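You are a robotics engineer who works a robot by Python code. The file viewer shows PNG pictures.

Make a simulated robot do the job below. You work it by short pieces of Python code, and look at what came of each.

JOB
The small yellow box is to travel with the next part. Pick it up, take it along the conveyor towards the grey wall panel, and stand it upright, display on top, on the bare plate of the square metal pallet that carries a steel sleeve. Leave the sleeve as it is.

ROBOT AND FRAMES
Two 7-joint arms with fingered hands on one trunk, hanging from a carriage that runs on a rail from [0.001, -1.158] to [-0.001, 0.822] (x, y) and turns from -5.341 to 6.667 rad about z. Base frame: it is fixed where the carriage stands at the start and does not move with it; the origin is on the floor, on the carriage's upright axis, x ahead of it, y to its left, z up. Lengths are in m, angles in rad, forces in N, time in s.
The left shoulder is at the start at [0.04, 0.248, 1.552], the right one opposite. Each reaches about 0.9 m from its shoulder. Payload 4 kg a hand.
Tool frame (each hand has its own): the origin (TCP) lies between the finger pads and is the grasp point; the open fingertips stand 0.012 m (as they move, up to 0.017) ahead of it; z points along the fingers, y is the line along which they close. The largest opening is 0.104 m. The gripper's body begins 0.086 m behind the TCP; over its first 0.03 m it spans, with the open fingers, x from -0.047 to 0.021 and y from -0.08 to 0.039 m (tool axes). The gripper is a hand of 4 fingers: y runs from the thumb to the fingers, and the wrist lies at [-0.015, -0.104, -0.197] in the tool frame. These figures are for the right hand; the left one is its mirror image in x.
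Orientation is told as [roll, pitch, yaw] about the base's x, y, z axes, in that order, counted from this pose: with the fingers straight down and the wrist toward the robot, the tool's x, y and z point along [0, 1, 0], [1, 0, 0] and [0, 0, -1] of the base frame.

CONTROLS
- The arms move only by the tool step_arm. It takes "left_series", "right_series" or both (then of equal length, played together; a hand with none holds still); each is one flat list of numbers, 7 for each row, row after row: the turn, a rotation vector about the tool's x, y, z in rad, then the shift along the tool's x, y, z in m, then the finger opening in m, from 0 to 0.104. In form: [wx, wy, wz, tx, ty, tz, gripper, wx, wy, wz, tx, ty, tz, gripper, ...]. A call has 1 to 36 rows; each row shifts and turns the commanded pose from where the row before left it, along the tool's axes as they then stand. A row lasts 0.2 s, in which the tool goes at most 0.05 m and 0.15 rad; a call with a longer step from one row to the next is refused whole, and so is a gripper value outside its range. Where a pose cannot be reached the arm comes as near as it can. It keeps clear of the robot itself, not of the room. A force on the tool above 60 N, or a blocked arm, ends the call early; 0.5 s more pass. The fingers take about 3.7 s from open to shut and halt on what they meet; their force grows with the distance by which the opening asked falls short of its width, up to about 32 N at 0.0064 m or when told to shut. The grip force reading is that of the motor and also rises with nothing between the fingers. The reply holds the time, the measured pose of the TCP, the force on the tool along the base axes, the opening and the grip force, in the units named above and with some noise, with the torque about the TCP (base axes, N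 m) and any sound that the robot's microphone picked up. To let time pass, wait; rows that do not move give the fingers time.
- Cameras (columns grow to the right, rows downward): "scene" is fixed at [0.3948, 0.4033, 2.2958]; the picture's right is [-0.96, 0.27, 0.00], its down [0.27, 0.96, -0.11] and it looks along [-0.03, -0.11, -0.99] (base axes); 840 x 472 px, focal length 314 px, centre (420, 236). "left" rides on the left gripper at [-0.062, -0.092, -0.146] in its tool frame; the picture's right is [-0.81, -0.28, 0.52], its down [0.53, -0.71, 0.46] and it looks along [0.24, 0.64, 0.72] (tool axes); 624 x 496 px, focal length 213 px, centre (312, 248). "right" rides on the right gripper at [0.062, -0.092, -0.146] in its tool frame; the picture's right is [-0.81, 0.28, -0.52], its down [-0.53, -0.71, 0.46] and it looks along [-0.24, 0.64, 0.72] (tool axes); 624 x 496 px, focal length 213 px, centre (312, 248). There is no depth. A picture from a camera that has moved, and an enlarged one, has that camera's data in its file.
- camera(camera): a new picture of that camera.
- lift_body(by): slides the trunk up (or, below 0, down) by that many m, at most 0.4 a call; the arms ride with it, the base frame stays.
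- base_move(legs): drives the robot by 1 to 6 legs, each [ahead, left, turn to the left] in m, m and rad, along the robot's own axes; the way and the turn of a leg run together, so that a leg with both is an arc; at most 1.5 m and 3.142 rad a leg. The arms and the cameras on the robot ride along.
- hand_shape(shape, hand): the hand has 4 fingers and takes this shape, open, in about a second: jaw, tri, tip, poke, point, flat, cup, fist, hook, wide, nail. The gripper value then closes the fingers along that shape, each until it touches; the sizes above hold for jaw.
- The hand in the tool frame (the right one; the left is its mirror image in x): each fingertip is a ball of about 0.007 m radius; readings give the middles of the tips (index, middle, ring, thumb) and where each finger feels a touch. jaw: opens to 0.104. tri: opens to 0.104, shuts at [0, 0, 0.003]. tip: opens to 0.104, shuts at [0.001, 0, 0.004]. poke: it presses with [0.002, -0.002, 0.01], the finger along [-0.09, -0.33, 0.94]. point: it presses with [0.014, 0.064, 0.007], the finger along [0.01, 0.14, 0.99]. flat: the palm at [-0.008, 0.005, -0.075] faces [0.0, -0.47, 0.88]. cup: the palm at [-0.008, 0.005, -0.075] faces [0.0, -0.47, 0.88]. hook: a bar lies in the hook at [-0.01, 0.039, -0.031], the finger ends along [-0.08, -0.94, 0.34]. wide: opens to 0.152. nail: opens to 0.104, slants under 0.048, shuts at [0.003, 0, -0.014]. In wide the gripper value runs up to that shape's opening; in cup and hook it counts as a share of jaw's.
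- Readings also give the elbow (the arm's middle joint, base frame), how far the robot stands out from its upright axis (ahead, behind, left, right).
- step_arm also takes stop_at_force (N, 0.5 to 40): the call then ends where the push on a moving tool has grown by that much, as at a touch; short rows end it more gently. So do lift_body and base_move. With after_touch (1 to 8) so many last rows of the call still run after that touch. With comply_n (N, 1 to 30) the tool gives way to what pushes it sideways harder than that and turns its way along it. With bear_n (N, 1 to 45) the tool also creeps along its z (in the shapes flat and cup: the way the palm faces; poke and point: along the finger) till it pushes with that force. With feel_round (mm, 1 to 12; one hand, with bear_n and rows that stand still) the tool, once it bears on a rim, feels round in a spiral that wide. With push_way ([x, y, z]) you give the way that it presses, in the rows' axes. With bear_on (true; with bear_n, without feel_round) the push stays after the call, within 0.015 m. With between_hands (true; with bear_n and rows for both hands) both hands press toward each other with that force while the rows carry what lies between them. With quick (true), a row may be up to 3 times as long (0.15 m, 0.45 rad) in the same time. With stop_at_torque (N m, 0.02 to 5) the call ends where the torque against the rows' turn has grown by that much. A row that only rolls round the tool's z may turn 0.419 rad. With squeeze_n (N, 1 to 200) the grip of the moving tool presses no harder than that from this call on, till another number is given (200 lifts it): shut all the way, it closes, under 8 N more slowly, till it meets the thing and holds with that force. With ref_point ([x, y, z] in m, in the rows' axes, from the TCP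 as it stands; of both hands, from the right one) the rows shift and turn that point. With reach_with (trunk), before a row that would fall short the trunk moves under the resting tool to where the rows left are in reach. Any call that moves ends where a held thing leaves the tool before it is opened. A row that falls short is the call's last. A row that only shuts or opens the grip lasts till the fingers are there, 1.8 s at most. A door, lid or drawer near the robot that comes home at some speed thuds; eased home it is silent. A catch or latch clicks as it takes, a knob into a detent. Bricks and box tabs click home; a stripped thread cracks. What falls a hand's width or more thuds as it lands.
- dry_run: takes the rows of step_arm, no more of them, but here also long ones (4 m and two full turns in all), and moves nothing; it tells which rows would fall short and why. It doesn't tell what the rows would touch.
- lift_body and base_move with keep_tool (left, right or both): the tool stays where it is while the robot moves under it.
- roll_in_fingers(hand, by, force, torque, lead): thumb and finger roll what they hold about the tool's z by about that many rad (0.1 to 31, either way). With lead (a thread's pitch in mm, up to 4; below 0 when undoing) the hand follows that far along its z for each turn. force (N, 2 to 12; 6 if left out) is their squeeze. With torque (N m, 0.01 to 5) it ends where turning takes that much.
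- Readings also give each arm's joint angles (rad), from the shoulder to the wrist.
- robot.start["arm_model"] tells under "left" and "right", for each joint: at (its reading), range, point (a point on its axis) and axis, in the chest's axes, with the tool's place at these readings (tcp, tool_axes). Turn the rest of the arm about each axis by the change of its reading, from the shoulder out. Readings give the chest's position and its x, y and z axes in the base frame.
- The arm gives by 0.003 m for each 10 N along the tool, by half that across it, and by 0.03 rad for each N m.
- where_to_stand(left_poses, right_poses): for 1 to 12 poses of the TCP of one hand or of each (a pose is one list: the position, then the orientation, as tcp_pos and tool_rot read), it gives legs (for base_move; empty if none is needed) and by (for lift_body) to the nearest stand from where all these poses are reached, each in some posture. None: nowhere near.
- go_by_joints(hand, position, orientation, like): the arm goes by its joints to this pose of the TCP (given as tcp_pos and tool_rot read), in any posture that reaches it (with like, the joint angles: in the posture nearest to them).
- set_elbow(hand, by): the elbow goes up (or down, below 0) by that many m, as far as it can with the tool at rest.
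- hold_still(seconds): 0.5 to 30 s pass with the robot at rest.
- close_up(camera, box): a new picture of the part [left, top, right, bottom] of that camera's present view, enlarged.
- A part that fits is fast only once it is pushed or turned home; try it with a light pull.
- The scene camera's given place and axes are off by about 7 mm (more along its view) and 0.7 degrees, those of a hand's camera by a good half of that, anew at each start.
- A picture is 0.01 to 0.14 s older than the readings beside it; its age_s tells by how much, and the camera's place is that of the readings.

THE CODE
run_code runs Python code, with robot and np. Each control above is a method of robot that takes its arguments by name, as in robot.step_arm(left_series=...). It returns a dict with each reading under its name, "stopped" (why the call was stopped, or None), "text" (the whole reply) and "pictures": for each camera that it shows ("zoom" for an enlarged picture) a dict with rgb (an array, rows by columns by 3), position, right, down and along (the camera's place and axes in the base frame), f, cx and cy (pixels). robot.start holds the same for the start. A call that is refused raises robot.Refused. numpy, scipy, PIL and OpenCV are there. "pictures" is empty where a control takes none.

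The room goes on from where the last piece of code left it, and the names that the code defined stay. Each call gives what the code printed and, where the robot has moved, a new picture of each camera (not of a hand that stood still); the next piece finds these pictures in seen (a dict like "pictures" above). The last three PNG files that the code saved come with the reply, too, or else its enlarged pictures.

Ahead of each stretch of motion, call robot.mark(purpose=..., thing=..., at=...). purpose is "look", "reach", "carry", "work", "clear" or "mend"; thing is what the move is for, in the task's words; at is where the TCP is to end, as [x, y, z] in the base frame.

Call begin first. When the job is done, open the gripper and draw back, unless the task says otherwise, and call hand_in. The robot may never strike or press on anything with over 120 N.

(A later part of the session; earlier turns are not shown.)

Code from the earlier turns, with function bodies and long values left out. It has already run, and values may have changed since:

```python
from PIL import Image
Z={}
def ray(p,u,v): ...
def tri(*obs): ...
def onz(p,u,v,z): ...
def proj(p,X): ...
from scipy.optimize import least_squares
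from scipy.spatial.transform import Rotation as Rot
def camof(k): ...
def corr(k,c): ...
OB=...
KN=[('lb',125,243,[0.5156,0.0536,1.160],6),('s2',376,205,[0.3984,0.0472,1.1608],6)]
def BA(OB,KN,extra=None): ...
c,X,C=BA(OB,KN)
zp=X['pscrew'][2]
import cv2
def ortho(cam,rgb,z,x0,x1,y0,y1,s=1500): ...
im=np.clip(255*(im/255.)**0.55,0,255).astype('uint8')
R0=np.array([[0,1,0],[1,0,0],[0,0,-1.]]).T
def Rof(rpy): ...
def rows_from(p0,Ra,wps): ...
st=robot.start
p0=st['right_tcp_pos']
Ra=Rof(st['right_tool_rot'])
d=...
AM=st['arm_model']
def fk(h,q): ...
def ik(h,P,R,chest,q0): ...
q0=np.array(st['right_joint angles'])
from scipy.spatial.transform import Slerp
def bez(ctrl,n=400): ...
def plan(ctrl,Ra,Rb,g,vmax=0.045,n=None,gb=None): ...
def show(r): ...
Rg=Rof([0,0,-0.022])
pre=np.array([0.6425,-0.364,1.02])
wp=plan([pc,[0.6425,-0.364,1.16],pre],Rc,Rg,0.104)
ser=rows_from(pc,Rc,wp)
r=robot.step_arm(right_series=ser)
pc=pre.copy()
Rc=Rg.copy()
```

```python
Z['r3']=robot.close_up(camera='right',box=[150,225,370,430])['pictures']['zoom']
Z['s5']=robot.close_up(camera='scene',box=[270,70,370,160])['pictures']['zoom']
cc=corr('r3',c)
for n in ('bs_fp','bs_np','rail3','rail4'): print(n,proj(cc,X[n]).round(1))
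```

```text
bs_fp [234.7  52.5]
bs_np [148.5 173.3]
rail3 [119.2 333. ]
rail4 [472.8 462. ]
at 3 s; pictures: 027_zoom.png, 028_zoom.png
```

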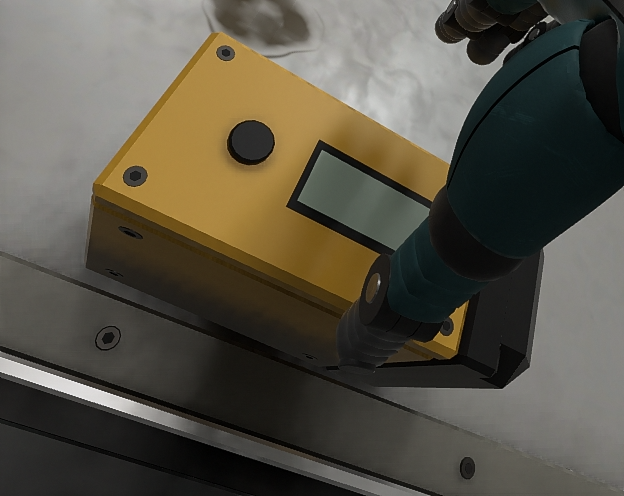

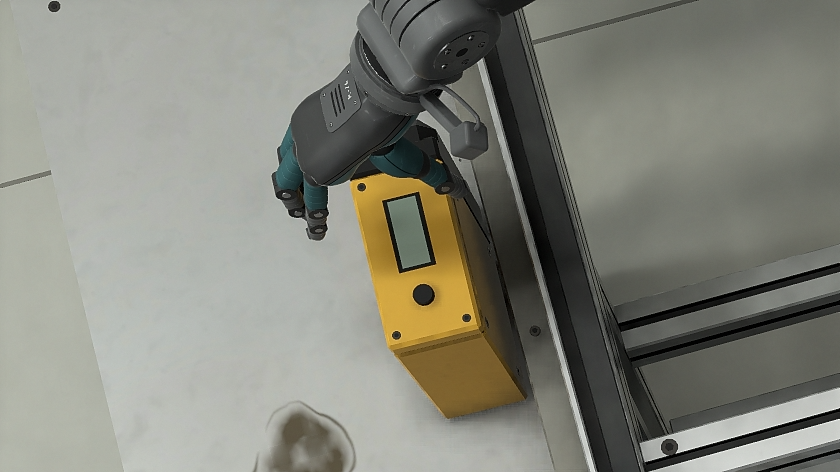

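```python
OB['bs_fp'].append(('r3',225.5,53));OB['bs_np'].append(('r3',135,176))
OB['rail3'].append(('r3',108,338));OB['rail4'].append(('r3',467,467))
OB['bs_nm']=[('sb',379,117),('r3',446,326)]
OB['knob']=[('sb',370.5,241),('r3',251,141)]
OB['d1']=[('sb',347,221),('r3',320,139)];OB['d2']=[('sb',384,211),('r3',286,206)]
KN.append(('s5',316,232,[0.700,-0.359,1.017],5))
c,X,C=BA(OB,KN,lambda X,C:[(X['bs_nm'][2]-X['bs_np'][2])/0.001])
zt=X['bs_fp'][2]
for n,uv in dict(fp=(337,297),np_=(431,277),nm=(388,107),fm=(298,128),blk1=(293,100),blk2=(384,78),blk3=(304,81),blk4=(365,67),s1=(309,134),s2=(379,117)).items(): print(n,onz(C['sb'],*uv,zt))
for n,uv in dict(fp=(215,32),np_=(93,190),nm=(457,357),b1=(502,388),b2=(530,366),b3=(543,253)).items(): print(n,onz(C['r3'],*uv,zt-0.003))
```

```text
sens [0.6337 0.292  1.1343] [0.0023 0.0017 0.0021] [[0.0, -0.2], [0.1, 0.0], [-0.3, 0.1]]
capA [0.6595 0.1759 0.9472] [0.0026 0.0019 0.0032] [[-0.0, -0.8], [0.2, 0.2], [-1.2, 0.4]]
capB [0.6122 0.3818 0.9004] [0.0027 0.0022 0.0032] [[-0.6, -0.5], [-0.4, 0.7], [-0.9, 0.1]]
tscrew [0.6277 0.134  0.8045] [0.0027 0.002  0.0037] [[0.1, 0.5], [0.2, -0.3], [0.5, -0.1]]
rail0 [0.5693 0.2939 0.8666] [0.0024 0.002  0.0025] [[-0.0, 0.0], [0.6, -0.3], [-0.2, 0.5]]
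rail1 [0.5694 0.0947 0.8665] [0.0023 0.0019 0.0026] [[0.1, 0.9], [-0.4, -0.1], [0.9, -0.8]]
rail3 [ 0.57   -0.3058  0.8665] [0.002  0.0019 0.0025] [[0.6, 0.1], [0.5, 0.5], [-0.0, -0.4]]
rail4 [ 0.5703 -0.5056  0.8667] [0.002  0.0025 0.0027] [[0.3, 0.2], [-0.7, 0.4], [0.5, -0.1]]
cross [0.4822 0.3113 0.845 ] [0.0025 0.0021 0.0037] [[0.1, -0.0], [0.1, -0.2], [0.1, 0.1]]
gus [0.4962 0.3594 0.8376] [0.0025 0.0022 0.0036] [[-0.1, -0.1], [-0.0, -0.2], [0.2, 0.3]]
w1 [0.3237 0.0575 0.7235] [0.0025 0.0023 0.0067] [[-1.4, 0.9], [0.1, 1.3], [-0.0, -0.1]]
w2 [0.2718 0.0578 0.7258] [0.0025 0.0022 0.0064] [[0.9, -0.6], [-0.2, -0.6], [0.0, -0.1]]
w3 [0.2719 0.1286 0.7223] [0.0025 0.002  0.006 ] [[-0.5, 0.6], [-0.2, -0.4], [0.8, 0.2]]
w4 [0.324  0.1298 0.7246] [0.0025 0.002  0.0062] [[-0.8, -0.1], [-0.2, 0.2], [-0.1, 0.3]]
bs_fp [ 0.6701 -0.2854  0.963 ] [0.0019 0.0019 0.0021] [[-0.0, -0.4], [0.2, -0.1], [0.0, 0.3], [-0.1, -0.1]]
bs_np [ 0.6101 -0.284   0.963 ] [0.0019 0.0018 0.0022] [[0.2, 0.3], [0.2, -0.0], [0.1, -0.0]]
bbot [ 0.6786 -0.2776  0.8045] [0.0025 0.003  0.0036] [[0.3, -0.6], [-0.4, 0.0]]
pin [0.3115 0.6467 0.9326] [0.0027 0.0037 0.0045] [[1.1, -0.0], [-0.0, -0.4]]
pscrew [0.5128 0.9625 0.9076] [0.0034 0.0045 0.0041] [[0.2, 0.3], [0.5, -0.1]]
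phole [0.4906 0.9904 0.9074] [0.0036 0.0047 0.0041] [[1.1, -0.2], [-0.4, -0.8]]
bs_nm [ 0.6067 -0.4184  0.963 ] [0.0019 0.0022 0.0024] [[-0.0, -0.1], [-0.0, -0.0]]
knob [ 0.639  -0.3124  0.9663] [0.0022 0.0019 0.0035] [[0.5, 0.1], [0.2, -0.1]]
d1 [ 0.6553 -0.3376  0.9623] [0.0024 0.0021 0.0039] [[-0.7, -0.3], [-0.3, 0.2]]
d2 [ 0.6228 -0.3364  0.9638] [0.0022 0.0021 0.0042] [[-0.1, -0.0], [-0.0, 0.0]]
lb [1.5 0.6]
s2 [-5.9  3.8]
s5 [ 0.1 -0.3]
[[-0.0121  0.002   0.003   0.0016 -0.0015  0.0131]
 [-0.0104  0.005   0.0089  0.0024 -0.0014  0.0008]
 [-0.0032  0.0024  0.0038 -0.0006  0.0016  0.0008]]
fp [ 0.6786 -0.2749  0.963 ]
np_ [ 0.5991 -0.2703  0.963 ]
nm [ 0.5972 -0.4248  0.963 ]
fm [ 0.6746 -0.4274  0.963 ]
blk1 [ 0.6728 -0.4527  0.963 ]
blk2 [ 0.5942 -0.4508  0.963 ]
blk3 [ 0.6598 -0.4666  0.963 ]
blk4 [ 0.6073 -0.4647  0.963 ]
s1 [ 0.667  -0.4198  0.963 ]
s2 [ 0.6067 -0.4183  0.963 ]
fp [ 0.6783 -0.2767  0.96  ]
np_ [ 0.6012 -0.2752  0.96  ]
nm [ 0.5983 -0.4283  0.96  ]
b1 [ 0.5942 -0.4529  0.96  ]
b2 [ 0.6066 -0.4661  0.96  ]
b3 [ 0.658  -0.4659  0.96  ]
at 3 s; pictures: none, as the robot has not moved
```

```python
Rg=Rof([0,0,-0.024]);G=np.array([0.6388,-0.361,0.930])
wp=plan([pc,[G[0],G[1],0.99],G],Rc,Rg,0.104,vmax=0.025)
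r=robot.step_arm(right_series=rows_from(pc,Rc,wp));pc=G.copy();Rc=Rg.copy();show(r)
if r['stopped'] is None and np.linalg.norm(r['right_force'])<4:
    r=robot.step_arm(right_series=[0,0,0,0,0,0,0.06]*2);print(r['text'])
```

```text
stopped None
  t 5.2
  left_tcp_pos [0.3572, 0.3385, 1.2212]
  left_elbow [-0.0771, 0.4366, 1.3147]
  right_tcp_pos [0.6616, -0.3689, 0.9552]
  right_tool_rot [0.0, -0.12, -0.025]
  right_force [-0.9, -7.5, 43.5]
  right_torque [-0.28, -2.85, -0.4]
  right_grip_width 0.1039
  right_finger_force 0.1
  right_shape jaw
  right_fingertips [[0.0034, 0.0642, 0.0001], [-0.0132, 0.0703, 0.0007], [-0.0282, 0.0645, -0.0008], [0.0003, -0.0601, 0.002]]
  right_touch [[0.0037, 0.0627, 0.0039], [-0.013, 0.0708, 0.0046], [-0.031, 0.0672, 0.0034], None]
  right_joint angles [0.613, 0.473, -0.806, 0.703, 0.654, -0.326, 0.279]
  right_elbow [0.2294, -0.378, 1.3215]
  robot x, y, heading [-0.005, 0.0018, 0.002]
  chest position [0.0026, -0.0023, 1.5526]
at 5 s; pictures: scene, right, left
```

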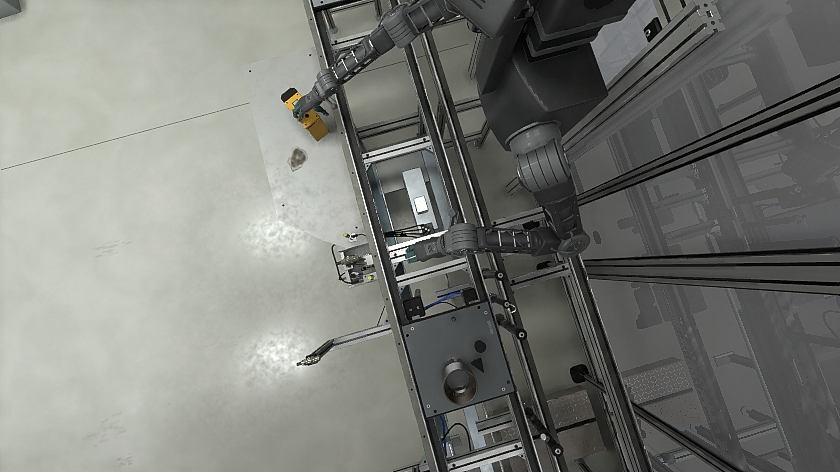

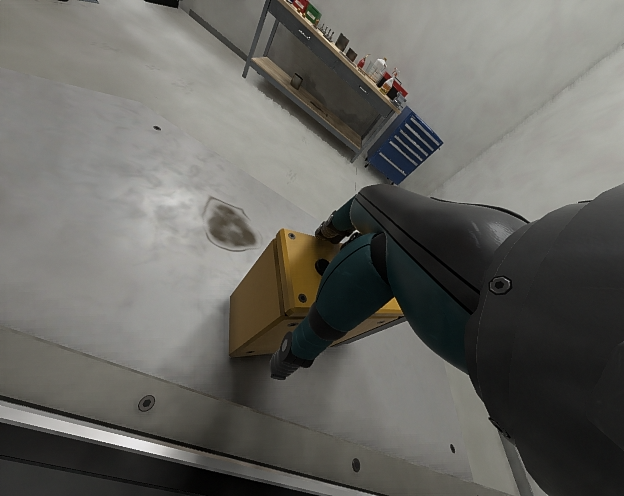

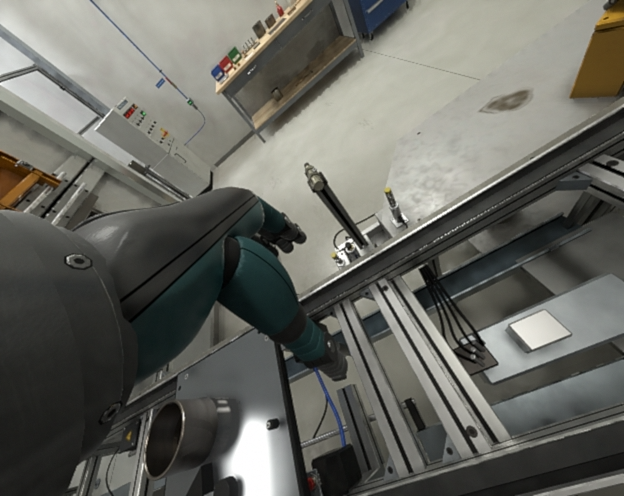

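```python
print(r['text'])
Z['r4']=robot.close_up(camera='right',box=[210,200,430,390])['pictures']['zoom']
Z['s6']=robot.close_up(camera='scene',box=[260,72,360,152])['pictures']['zoom']
Z['l4']=robot.close_up(camera='left',box=[504,0,624,120])['pictures']['zoom']
```

```text
t: 5.2
left_tcp_pos: [0.3572, 0.3385, 1.2212]
left_tool_rot: [-0.004, -0.003, 0.002]
left_force: [0.7, 0.0, 0.1]
left_torque: [-0.03, 0.01, -0.02]
left_grip_width: 0.104
left_finger_force: 0.1
left_shape: jaw
left_fingertips: [[-0.0062, 0.0578, 0.0031], [0.0109, 0.0594, 0.0042], [0.0277, 0.0594, 0.0004], [0.0002, -0.0587, 0.0022]]
left_joint angles: [-0.564, 0.581, 0.347, 2.503, 0.543, -1.321, 0.284]
left_elbow: [-0.0771, 0.4366, 1.3147]
right_tcp_pos: [0.6616, -0.3689, 0.9552]
right_tool_rot: [0.0, -0.12, -0.025]
right_force: [-0.9, -7.5, 43.5]
right_torque: [-0.28, -2.85, -0.4]
right_grip_width: 0.1039
right_finger_force: 0.1
right_shape: jaw
right_fingertips: [[0.0034, 0.0642, 0.0001], [-0.0132, 0.0703, 0.0007], [-0.0282, 0.0645, -0.0008], [0.0003, -0.0601, 0.002]]
right_touch: [[0.0037, 0.0627, 0.0039], [-0.013, 0.0708, 0.0046], [-0.031, 0.0672, 0.0034], -]
right_joint angles: [0.613, 0.473, -0.806, 0.703, 0.654, -0.326, 0.279]
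right_elbow: [0.2294, -0.378, 1.3215]
right joints allow a turn about the tool's z of: [0.0, 0.0]
trunk travel left (down, up): [-0.674, 0.089]
robot x, y, heading: [-0.005, 0.0018, 0.002]
stands out: [0.744, 0.141, 0.509, 0.459]
chest position: [0.0026, -0.0023, 1.5526]
chest axes: [[1.0, -0.0003, 0.0033], [0.0004, 1.0, -0.0027], [-0.0033, 0.0027, 1.0]]
at 5 s; pictures: 031_zoom.png, 032_zoom.png, 033_zoom.png
```

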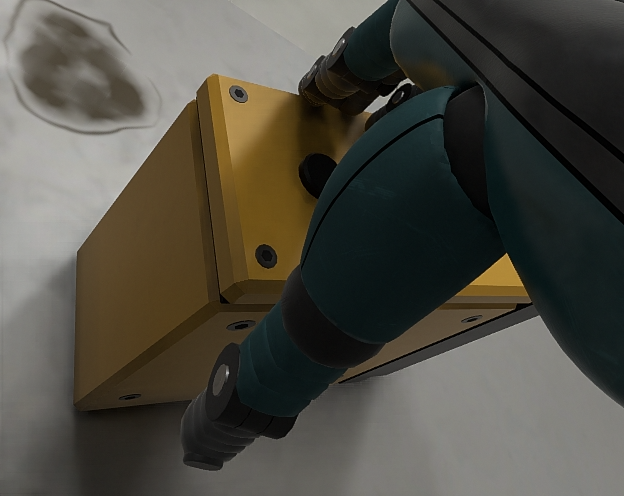

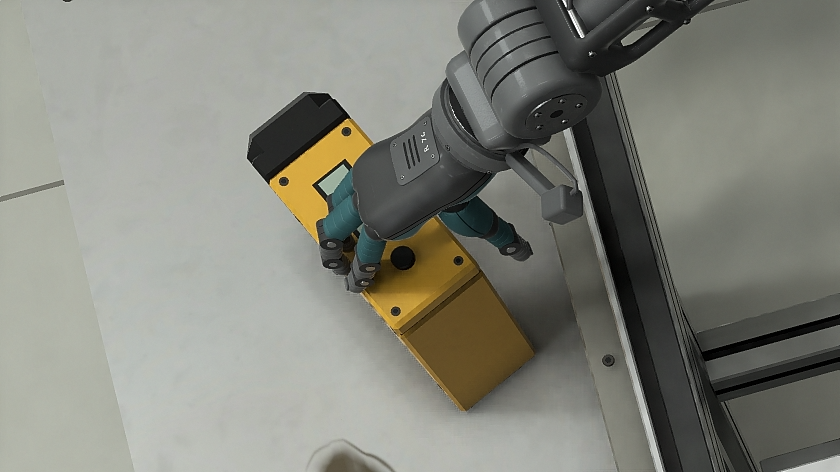

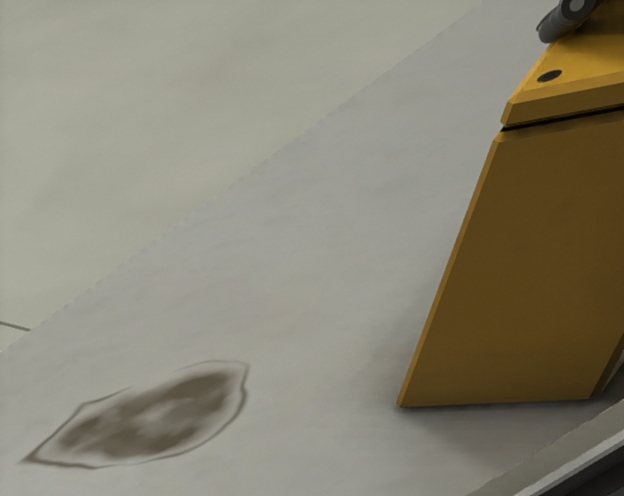

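```python
C={k:corr(k,c) for k in Z}
S={n:onz(C['s6'],*uv,0.963) for n,uv in dict(fp=(395.5,311),np_=(458,260.5),nm=(346,131),fm=(284,181)).items()}
print(S)
print(tri((C['s6'],395.5,311),(C['r4'],238,94),(C['l4'],549,76)),tri((C['s6'],458,260.5),(C['r4'],266,256)))
print('bottom',onz(C['s6'],465,412,0.8045),onz(C['s6'],535,354,0.8045),tri((C['s6'],465,412),(C['r4'],77,252),(C['l4'],397,405)),tri((C['s6'],535,354),(C['r4'],75,409)))
ctr=np.mean(list(S.values()),0);ax=(S['fp']+S['np_']-S['nm']-S['fm']);ax/=np.linalg.norm(ax);yaw=np.arctan2(-ax[0],ax[1])
print(ctr,ax,yaw)
Rm=Rof(r['right_tool_rot'])
for t in r['right_fingertips']: print((np.array(r['right_tcp_pos'])+Rm@t).round(4))
print(robot.dry_run(right_series=[0,0,0,0,0,-0.05,0.104])['text'])
G2=ctr-ax*0.009;G2[2]=0.93
for dz in (0,-0.05,-0.1,-0.15):
    print(dz,ik('right',G2,Rof([0,0,yaw]),np.array([0,0,1.552+dz]),np.array(r['right_joint angles'])))
```

```text
{'fp': array([ 0.7007, -0.3376,  0.963 ]), 'np_': array([ 0.6465, -0.3631,  0.963 ]), 'nm': array([ 0.7028, -0.4848,  0.963 ]), 'fm': array([ 0.7568, -0.4591,  0.963 ])}
(array([ 0.6992, -0.3366,  0.9649]), [0.001, 0.0007, 0.001]) (array([ 0.6463, -0.3622,  0.9635]), [0.0005, 0.0005])
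bottom [ 0.7031 -0.3258  0.8045] [ 0.6351 -0.3585  0.8045] (array([ 0.7015, -0.3246,  0.8087]), [0.0011, 0.0011, 0.0008]) (array([ 0.6343, -0.3581,  0.8046]), [0.0008, 0.0008])
[ 0.7017  -0.41115  0.963  ] [-0.41953151  0.90774077  0.        ] 0.4329291519570807
[ 0.7254 -0.3671  0.9628]
[ 0.7311 -0.3838  0.9629]
[ 0.7248 -0.3987  0.9637]
[ 0.6022 -0.3671  0.946 ]
every row is in reach
right fingertips at the last pose, as now bent (base frame): [[0.701, -0.358, 0.979], [0.707, -0.375, 0.978], [0.7, -0.39, 0.98], [0.578, -0.359, 0.978]]
0 (array([ 0.83,  0.32, -0.27,  0.18,  1.22, -0.57, -1.27]), np.float64(0.0601), array([ 0.288, -0.343,  1.363]))
-0.05 (array([ 0.89,  0.34, -0.28,  0.18,  1.17, -0.65, -1.2 ]), np.float64(0.0367), array([ 0.298, -0.348,  1.33 ]))
-0.1 (array([ 0.96,  0.36, -0.34,  0.18,  1.17, -0.74, -1.14]), np.float64(0.0166), array([ 0.308, -0.353,  1.299]))
-0.15 (array([ 1.  ,  0.4 , -0.42,  0.24,  1.18, -0.83, -1.05]), np.float64(0.0002), array([ 0.312, -0.362,  1.263]))
at 5 s; pictures: scene
```

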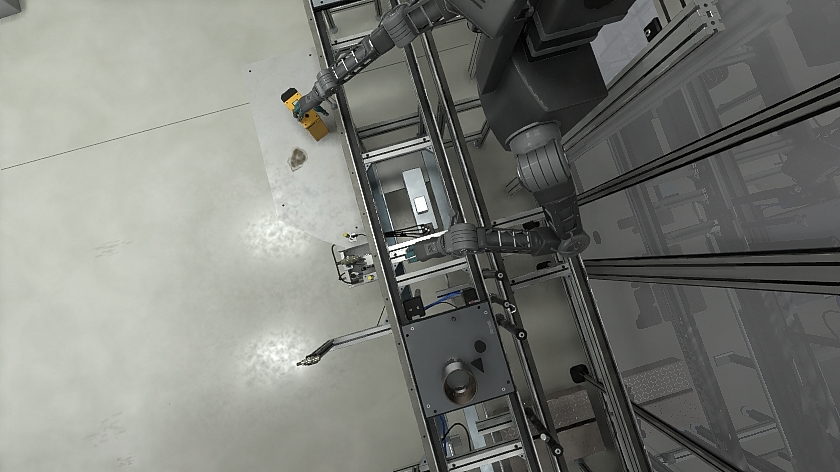

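```python
robot.mark(purpose='mend',thing='small yellow box',at=[0.668,-0.372,1.01])
wp=[(np.array(p),Rc,0.104) for p in ([0.645,-0.363,0.938],[0.655,-0.367,0.951],[0.663,-0.370,0.962],[0.667,-0.371,0.973],[0.668,-0.372,0.995],[0.668,-0.372,1.01])]
ser=rows_from(pc,Rc,wp);d=robot.dry_run(right_series=ser);print(d['text'])
if d['text'].startswith('every'):
    r=robot.step_arm(right_series=ser);pc=wp[-1][0].copy();show(r)
    Z['s7']=robot.close_up(camera='scene',box=[260,72,360,152])['pictures']['zoom']
    Z['s8']=robot.close_up(camera='scene',box=[400,150,640,320])['pictures']['zoom']
    Z['s9']=robot.close_up(camera='scene',box=[380,0,700,190])['pictures']['zoom']
```

```text
every row is in reach
right fingertips at the last pose, as now bent (base frame): [[0.73, -0.369, 1.009], [0.736, -0.386, 1.008], [0.729, -0.401, 1.01], [0.608, -0.371, 1.008]]
stopped None
  t 7.0
  left_tcp_pos [0.3544, 0.3413, 1.2223]
  left_elbow [-0.0771, 0.4366, 1.3147]
  right_tcp_pos [0.668, -0.3713, 1.0103]
  right_tool_rot [-0.001, -0.004, -0.023]
  right_force [-0.8, 0.5, 0.0]
  right_torque [-0.05, 0.0, 0.02]
  right_grip_width 0.0982
  right_finger_force 0.0
  right_shape jaw
  right_fingertips [[0.0062, 0.0554, 0.0039], [-0.011, 0.0579, 0.0043], [-0.0276, 0.0599, 0.0], [-0.0001, -0.0586, 0.0016]]
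  right_joint angles [0.691, 0.571, -0.855, 0.862, 0.752, -0.586, 0.279]
  right_elbow [0.2389, -0.4039, 1.3462]
  robot x, y, heading [-0.005, 0.0019, 0.002]
  chest position [-0.0001, -0.0003, 1.5526]
at 7 s; pictures: scene, right, left, 038_zoom.png, 039_zoom.png, 040_zoom.png
```

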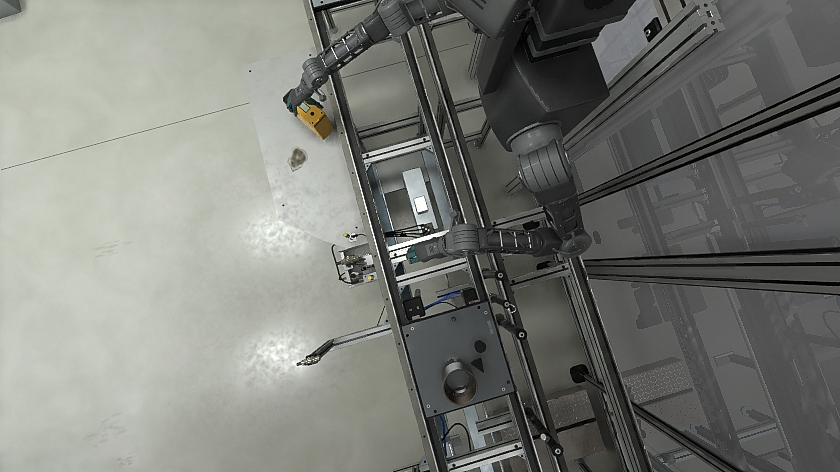

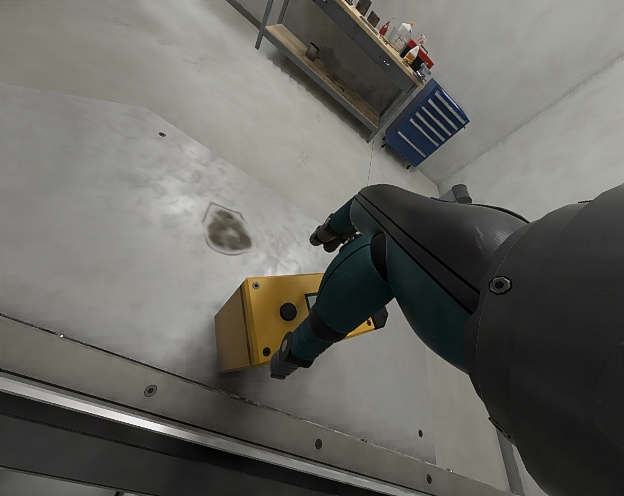

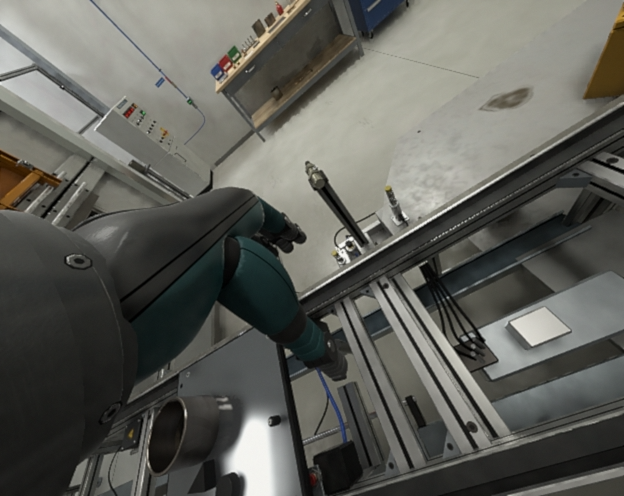

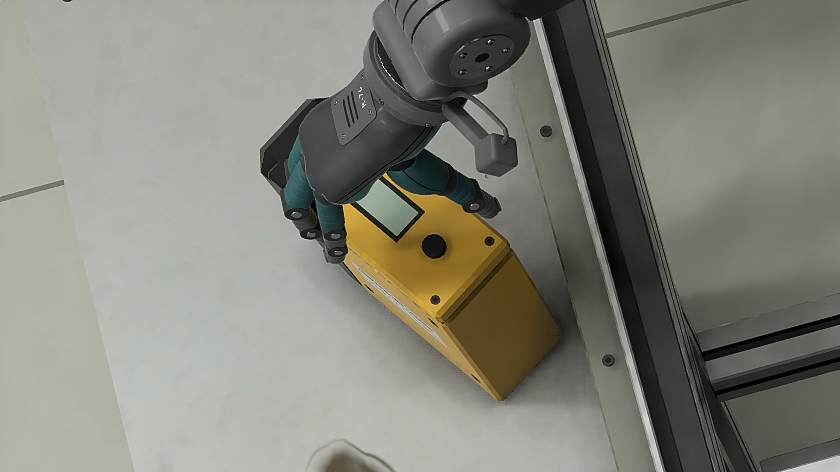

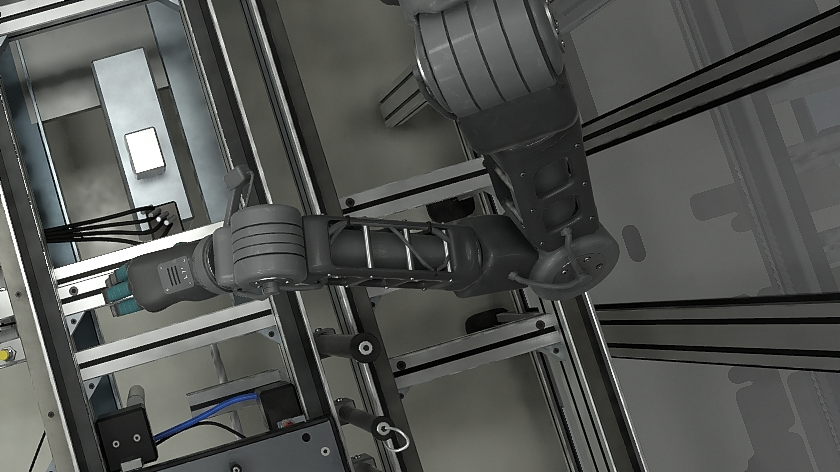

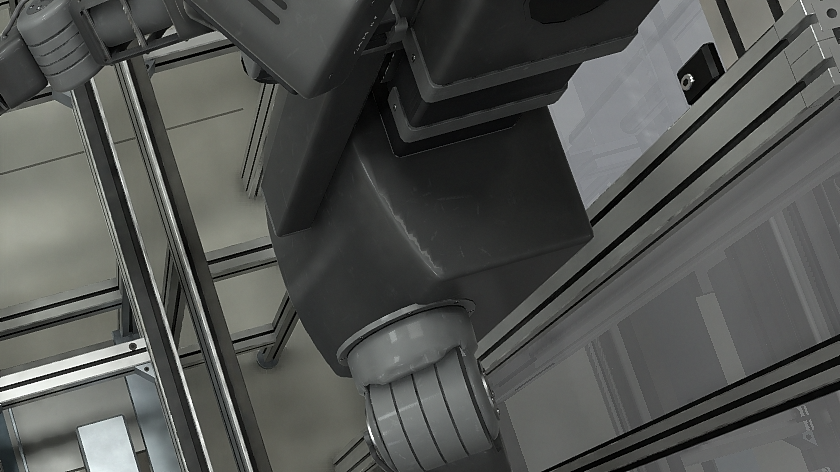

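```python
Z['s10']=robot.close_up(camera='scene',box=[260,72,360,152])['pictures']['zoom']
Z['r5']=robot.close_up(camera='right',box=[200,240,400,410])['pictures']['zoom']
C={k:corr(k,c) for k in Z}
print(onz(C['s7'],435,300,0.963),onz(C['s7'],489,241,0.963),onz(C['s7'],502,402,0.8045),onz(C['s7'],562,335,0.8045))
```

```text
[ 0.6704 -0.3379  0.963 ] [ 0.6206 -0.3716  0.963 ] [ 0.6716 -0.3258  0.8045] [ 0.6095 -0.3683  0.8045]
at 7 s; pictures: 042_zoom.png, 043_zoom.png
```

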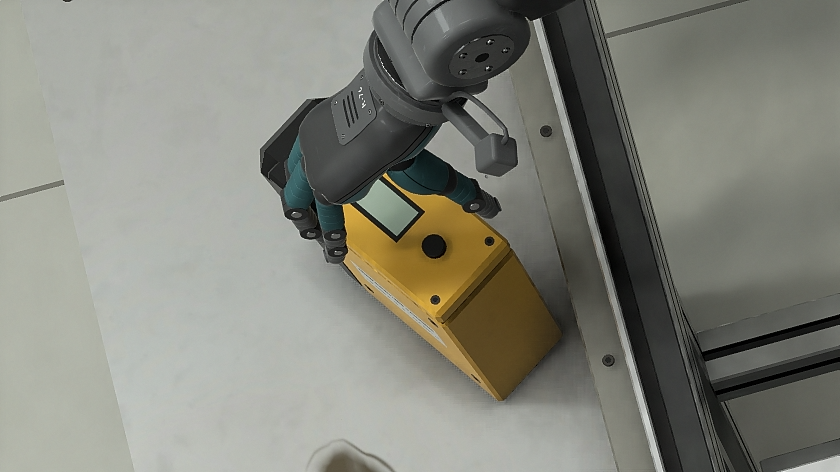

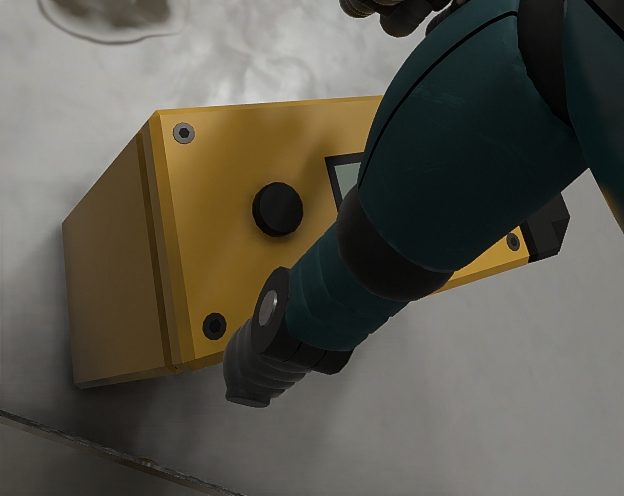

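```python
a=tri((C['s10'],435,300),(C['r5'],183.5,132.5));b=tri((C['s10'],489,241),(C['r5'],214.5,326));print(a,b)
nm=onz(C['r5'],513,241,0.963);npp=onz(C['r5'],214.5,326,0.963);fp=onz(C['r5'],183.5,132.5,0.963);print(fp,npp,nm)
ax=(npp-nm)/np.linalg.norm(npp-nm);yaw=np.arctan2(-ax[0],ax[1]);ctr=(fp+nm)/2;print(ctr,yaw)
G2=ctr-ax*0.009;G2[2]=0.928
for dz in (-0.1,-0.15,-0.18,-0.2,-0.22,-0.25):
    print(dz,ik('right',G2,Rof([0,0,yaw]),np.array([0,0,1.552+dz]),np.array(r['right_joint angles'])))
zp=X['pscrew'][2]
P={n:onz(C['sp'],*uv,zp) for n,uv in dict(a=(221,129),b=(492,52),c=(577,336),d=(300,418),s1=(254,137),h1=(239,159),pin=(384,105)).items()}
P['cyl']=onz(C['sp'],468,195,zp+0.03);P['sl']=onz(C['sp'],406,321,0.997);print(P)
obs=[(P['s1'],0.008),(P['h1'],0.007),(P['pin'],0.01),(P['cyl'],0.025),(P['sl'],0.068)]
def clear(x,y,t):
    u=np.array([np.cos(t),np.sin(t)]);v=np.array([-u[1],u[0]]);o=np.array([x,y]);hw,hl=0.04,0.097
    ds=[np.hypot(max(abs((p[:2]-o)@u)-hw,0),max(abs((p[:2]-o)@v)-hl,0))-rr for p,rr in obs]
    K=np.array([o+i*hw*u+j*hl*v for i in(-1,1) for j in(-1,1)])
    return ds+[P['a'][0]-K[:,0].max(),K[:,1].min()-P['a'][1]]
for t in np.arange(-1.6,1.7,0.2):
    best=max((min(clear(x,y,t)),x,y) for x in np.arange(0.3,0.5,0.004) for y in np.arange(0.66,0.85,0.004));print(round(t,1),np.round(best,3))
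```

```text
(array([ 0.6702, -0.3375,  0.9637]), [0.0, 0.0]) (array([ 0.6203, -0.371 ,  0.9639]), [0.0002, 0.0002])
[ 0.6705 -0.3376  0.963 ] [ 0.6203 -0.3712  0.963 ] [ 0.6951 -0.4829  0.963 ]
[ 0.6828  -0.41025  0.963  ] 0.5900657324544506
-0.1 (array([ 0.95,  0.38, -0.37,  0.18,  1.27, -0.83, -1.32]), np.float64(0.015), array([ 0.305, -0.359,  1.298]))
-0.15 (array([ 0.96,  0.45, -0.47,  0.33,  1.29, -0.93, -1.18]), np.float64(0.0001), array([ 0.3  , -0.375,  1.252]))
-0.18 (array([ 0.89,  0.54, -0.55,  0.58,  1.31, -0.97, -1.  ]), np.float64(0.0), array([ 0.278, -0.402,  1.211]))
-0.2 (array([ 0.88,  0.59, -0.57,  0.68,  1.31, -0.99, -0.93]), np.float64(0.0), array([ 0.271, -0.414,  1.193]))
-0.22 (array([ 0.87,  0.62, -0.59,  0.75,  1.31, -1.02, -0.87]), np.float64(0.0), array([ 0.266, -0.424,  1.176]))
-0.25 (array([ 0.89,  0.67, -0.6 ,  0.84,  1.31, -1.06, -0.8 ]), np.float64(0.0), array([ 0.262, -0.436,  1.154]))
{'a': array([0.5327, 0.6169, 0.9076]), 'b': array([0.1477, 0.6193, 0.9076]), 'c': array([0.1485, 1.0065, 0.9076]), 'd': array([0.5322, 1.0049, 0.9076]), 's1': array([0.4924, 0.6394, 0.9076]), 'h1': array([0.5199, 0.6619, 0.9076]), 'pin': array([0.3104, 0.647 , 0.9076]), 'cyl': array([0.2384, 0.7837, 0.9376]), 'sl': array([0.3643, 0.8915, 0.997 ])}
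-1.6 [0.037 0.396 0.74 ]
-1.4 [0.032 0.396 0.748]
-1.2 [0.028 0.396 0.756]
-1.0 [0.025 0.404 0.756]
-0.8 [0.027 0.408 0.744]
-0.6 [0.021 0.42  0.744]
-0.4 [0.018 0.436 0.74 ]
-0.2 [0.015 0.448 0.736]
-0.0 [0.01  0.48  0.776]
0.2 [0.006 0.42  0.728]
0.4 [0.006 0.416 0.728]
0.6 [0.004 0.42  0.724]
0.8 [0.011 0.372 0.724]
1.0 [0.023 0.376 0.728]
1.2 [0.03  0.38  0.724]
1.4 [0.037 0.392 0.74 ]
1.6 [0.035 0.396 0.736]
at 7 s; pictures: none, as the robot has not moved
```

```python
robot.mark(purpose='reach',thing='small yellow box',at=[float(v) for v in G2])
r=robot.lift_body(by=-0.19,keep_tool='right');show(r)
print(robot.dry_run(right_series=[0,0,0,0,0,0,0.104])['text'])
if r['stopped'] is None:
    pc=np.array(r['right_tcp_pos']);Rc=Rof(r['right_tool_rot'])
    Rg=Rof([0,0,yaw]);pre=np.r_[G2[:2],0.992]
    wp=plan([pc,np.r_[G2[:2],pc[2]],pre],Rc,Rg,0.104)
    d=robot.dry_run(right_series=rows_from(pc,Rc,wp+[(G2,Rg,0.104)]));print(len(wp),d['text'])
    if d['text'].startswith('every'):
        r=robot.step_arm(right_series=rows_from(pc,Rc,wp));pc=pre.copy();Rc=Rg.copy();show(r)
        Z['r6']=robot.close_up(camera='right',box=[130,200,390,430])['pictures']['zoom']
        Z['s11']=robot.close_up(camera='scene',box=[260,72,360,152])['pictures']['zoom']
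        cc=corr('r6',c);print([proj(cc,p).round(1) for p in (fp,npp,nm)])
```

```text
stopped None
  t 10.3
  left_tcp_pos [0.3543, 0.3418, 1.0318]
  left_elbow [-0.0772, 0.4335, 1.1247]
  right_tcp_pos [0.6681, -0.3708, 1.01]
  right_tool_rot [0.0, -0.003, -0.022]
  right_force [-0.4, 0.2, 0.1]
  right_torque [0.02, 0.02, 0.02]
  right_grip_width 0.0981
  right_finger_force 0.1
  right_shape jaw
  right_fingertips [[0.0062, 0.0554, 0.0039], [-0.0111, 0.0597, 0.0039], [-0.0276, 0.0599, 0.0], [-0.0001, -0.0586, 0.0016]]
  right_joint angles [0.775, 0.826, -0.773, 1.377, 0.796, -1.005, 0.421]
  right_elbow [0.2238, -0.4731, 1.2121]
  robot x, y, heading [-0.005, 0.0019, 0.002]
  chest position [0.0015, 0.0002, 1.3617]
every row is in reach
right fingertips at the last pose, as now bent (base frame): [[0.723, -0.367, 1.006], [0.726, -0.384, 1.006], [0.727, -0.4, 1.01], [0.609, -0.37, 1.008]]
7 every row is in reach
right fingertips at the last pose, as now bent (base frame): [[0.729, -0.383, 0.924], [0.742, -0.395, 0.924], [0.752, -0.407, 0.928], [0.638, -0.451, 0.926]]
stopped None
  t 13.1
  left_tcp_pos [0.3549, 0.3421, 1.0328]
  left_elbow [-0.0771, 0.4323, 1.123]
  right_tcp_pos [0.687, -0.4171, 0.9928]
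  right_tool_rot [0.009, 0.002, 0.59]
  right_force [-0.5, -0.3, -0.2]
  right_torque [0.01, -0.01, -0.01]
  right_grip_width 0.0981
  right_finger_force 0.1
  right_shape jaw
  right_fingertips [[0.0062, 0.0554, 0.0039], [-0.0111, 0.0597, 0.0039], [-0.0276, 0.0599, 0.0], [-0.0001, -0.0586, 0.0016]]
  right_joint angles [0.92, 0.702, -0.705, 0.841, 1.395, -1.035, -0.78]
  right_elbow [0.2638, -0.4412, 1.2243]
  robot x, y, heading [-0.005, 0.0019, 0.002]
  chest position [0.0016, 0.0003, 1.3618]
[array([259.2,  74. ]), array([176.1, 189.8]), array([474.1, 336.4])]
at 15 s; pictures: scene, right, left, 048_zoom.png, 049_zoom.png
```

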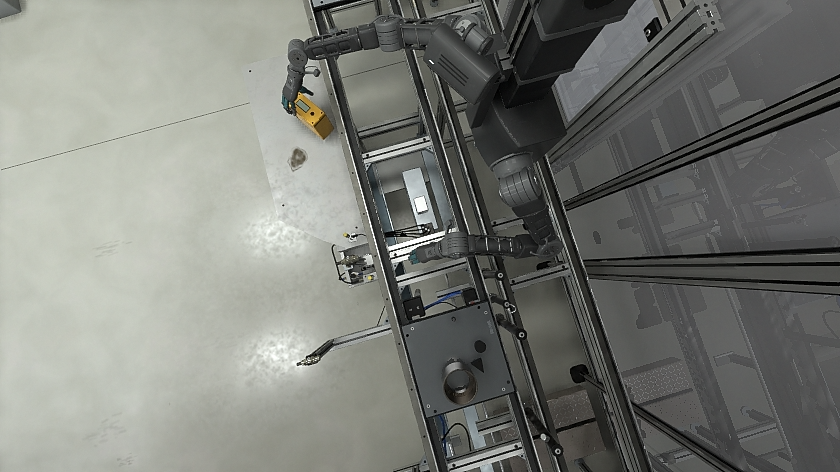

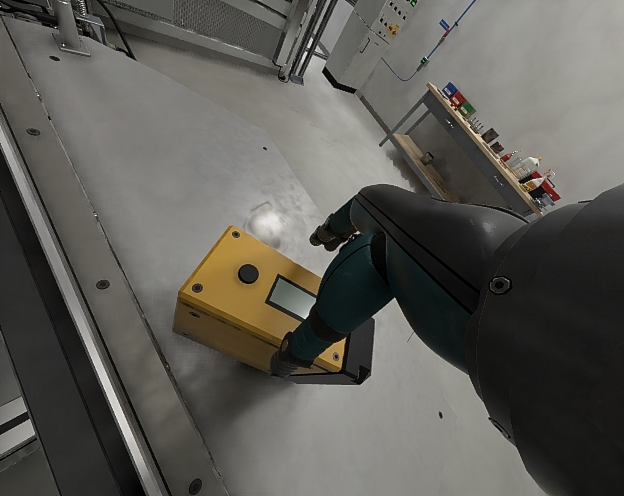

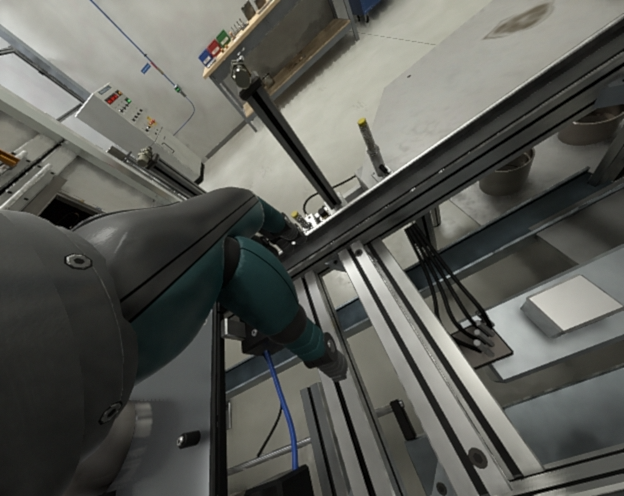

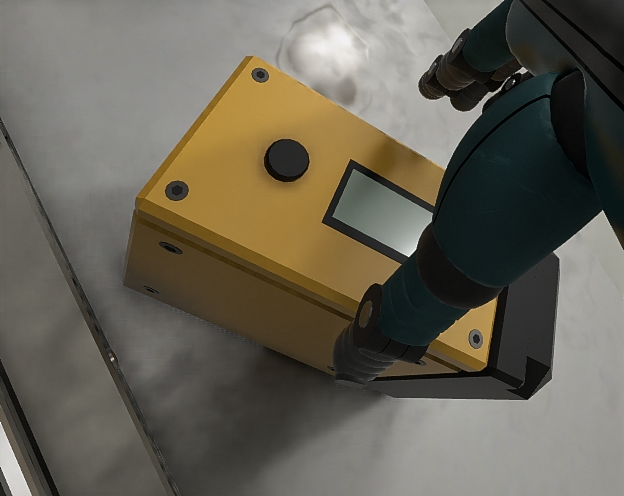

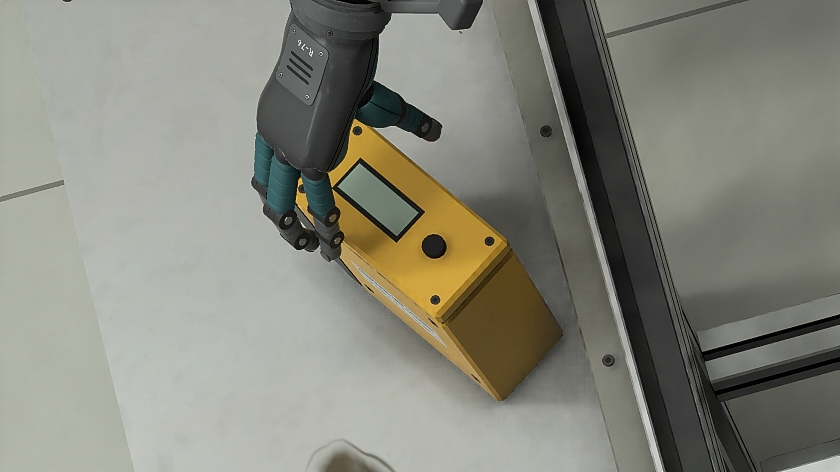

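```python
wp=plan([pc,G2],Rc,Rc,0.104,vmax=0.02)
r=robot.step_arm(right_series=rows_from(pc,Rc,wp),stop_at_force=5);show(r)
if r['stopped'] is None: pc=G2.copy()
Z['r7']=robot.close_up(camera='right',box=[60,120,420,420])['pictures']['zoom']
cc=corr('r7',c);print([proj(cc,p).round(1) for p in (fp,npp,nm)])
```

```text
stopped None
  t 20.1
  left_tcp_pos [0.3547, 0.342, 1.0326]
  left_elbow [-0.0771, 0.4323, 1.123]
  right_tcp_pos [0.6869, -0.4175, 0.9271]
  right_tool_rot [0.006, 0.003, 0.587]
  right_force [-0.3, 0.0, -0.6]
  right_torque [0.03, 0.02, 0.01]
  right_grip_width 0.0962
  right_finger_force 0.0
  right_shape jaw
  right_fingertips [[0.0061, 0.0577, 0.0032], [-0.0111, 0.0597, 0.0039], [-0.0276, 0.0599, 0.0], [0.0004, -0.06, 0.0022]]
  right_joint angles [0.904, 0.593, -0.679, 0.627, 1.412, -0.953, -0.949]
  right_elbow [0.2745, -0.4158, 1.2087]
  robot x, y, heading [-0.005, 0.0019, 0.002]
  chest position [0.0015, 0.0002, 1.3618]
[array([342.4, 108.8]), array([264.8, 207.6]), array([560.5, 371.7])]
at 21 s; pictures: scene, right, 052_zoom.png
```

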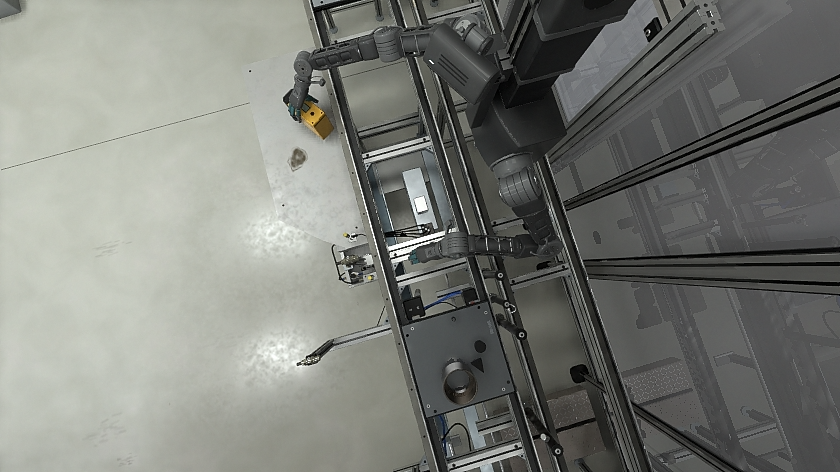

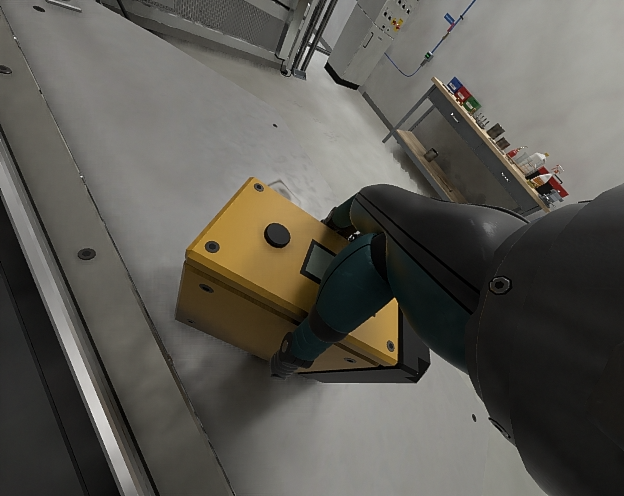

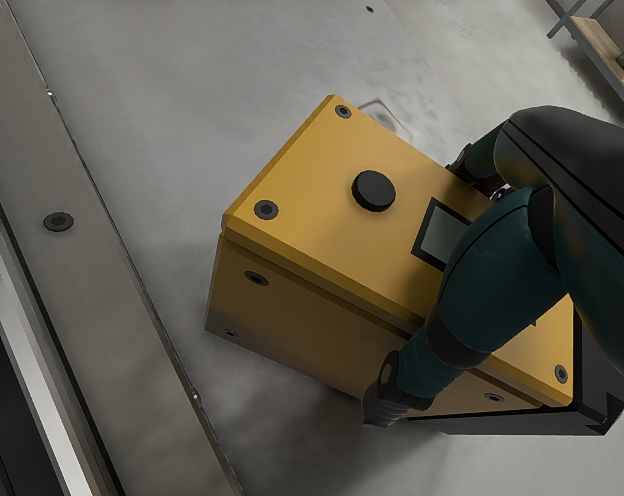

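```python
r=robot.step_arm(right_series=[0,0,0,0,0,0,0.055]);print(r['text'])
```

```text
t: 23.3
left_tcp_pos: [0.3551, 0.3422, 1.0328]
left_tool_rot: [-0.001, 0.0, 0.001]
left_force: [0.4, -0.5, 0.3]
left_mean force: [0.13, 0.18, 0.1]
left_torque: [-0.02, 0.03, 0.03]
left_grip_width: 0.104
left_finger_force: 0.0
left_shape: jaw
left_fingertips: [[-0.0062, 0.0578, 0.0031], [0.0109, 0.0594, 0.0042], [0.0277, 0.0594, 0.0004], [0.0002, -0.0587, 0.0022]]
left_joint angles: [-0.564, 0.583, 0.347, 2.505, 0.545, -1.323, 0.286]
left_elbow: [-0.0771, 0.4323, 1.123]
right_tcp_pos: [0.687, -0.4178, 0.9282]
right_tool_rot: [0.006, 0.003, 0.587]
right_force: [0.4, 1.9, 2.7]
right_mean force: [1.63, 1.22, 1.41]
right_torque: [-0.05, 0.11, 0.02]
right_grip_width: 0.0755
right_finger_force: 31.7
right_shape: jaw
right_fingertips: [[0.0066, 0.0543, 0.0046], [-0.0112, 0.045, 0.0035], [-0.0272, 0.0466, 0.0012], [0.0008, -0.0435, 0.0031]]
right_touch: [[0.0078, 0.0413, -0.0315], [-0.0107, 0.0414, 0.005], [-0.0278, 0.0405, 0.0008], [-0.0002, -0.0382, 0.0024]]
right_joint angles: [0.906, 0.595, -0.679, 0.625, 1.412, -0.955, -0.949]
right_elbow: [0.2745, -0.4158, 1.2087]
right joints allow a turn about the tool's z of: [2.094, -0.175]
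trunk travel left (down, up): [-0.484, 0.279]
robot x, y, heading: [-0.005, 0.0019, 0.002]
stands out: [0.762, 0.144, 0.513, 0.551]
chest position: [0.0018, 0.0003, 1.3618]
chest axes: [[1.0, 0.0, 0.0003], [0.0, 1.0, 0.0001], [-0.0003, -0.0001, 1.0]]
at 23 s; pictures: scene, right
```

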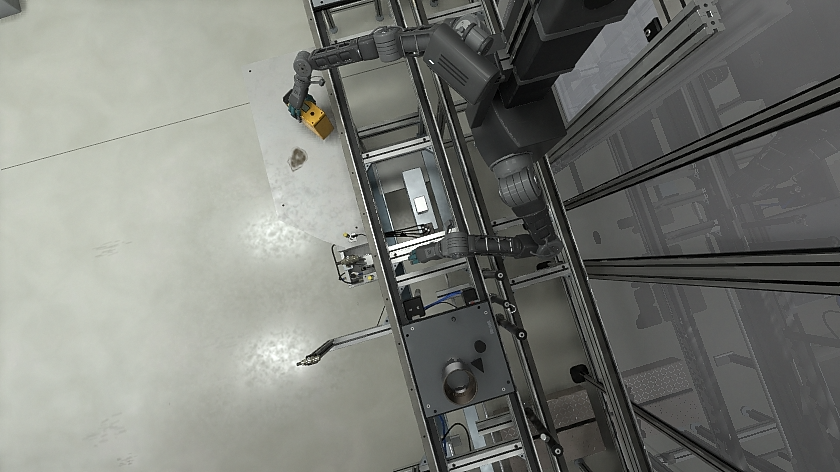

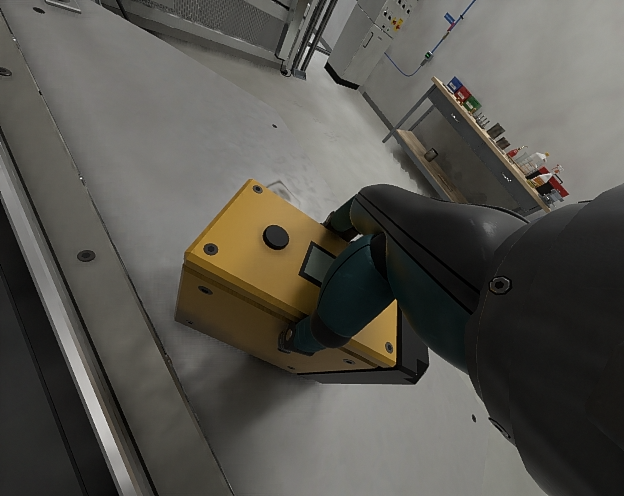

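```python
Z['l5']=robot.close_up(camera='left',box=[0,60,220,235])['pictures']['zoom']
GR=0.055
robot.mark(purpose='carry',thing='small yellow box',at=[0.39,0.738,1.03])
r=robot.step_arm(right_series=[0,0,0,0,0,-0.004,GR, 0,0,0,0,0,-0.008,GR, 0,0,0,0,0,-0.012,GR, 0,0,0,0,0,-0.008,GR]);pc=pc+[0,0,0.032];show(r)
tq=np.array(r['right_torque'])
if r['stopped'] is None and r['right_grip_width']>0.07 and -16<r['right_force'][2]<-1 and np.linalg.norm(tq)<0.35:
    r=robot.lift_body(by=0.19);pc=pc+[0,0,0.19];show(r)
```

```text
stopped None
  t 25.4
  left_tcp_pos [0.3522, 0.3424, 1.0332]
  left_elbow [-0.0759, 0.4411, 1.1244]
  right_tcp_pos [0.6887, -0.4181, 0.9599]
  right_tool_rot [0.011, 0.002, 0.585]
  right_force [0.5, 0.6, -14.2]
  right_torque [0.21, 0.19, -0.01]
  right_grip_width 0.07
  right_finger_force 31.7
  right_shape jaw
  right_fingertips [[0.0048, 0.0514, 0.0038], [-0.0106, 0.0453, 0.0043], [-0.0265, 0.0466, 0.0002], [0.0011, -0.043, 0.0036]]
  right_touch [[0.0078, 0.0407, -0.032], [-0.0111, 0.0433, 0.0038], [-0.0272, 0.0423, 0.0011], [0.0007, -0.0382, 0.0027]]
  right_joint angles [0.916, 0.639, -0.679, 0.723, 1.386, -1.004, -0.866]
  right_elbow [0.2718, -0.4246, 1.2175]
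  robot x, y, heading [-0.005, 0.0019, 0.002]
  chest position [0.0001, 0.0005, 1.3633]
at 25 s; pictures: scene, right, 056_zoom.png
```

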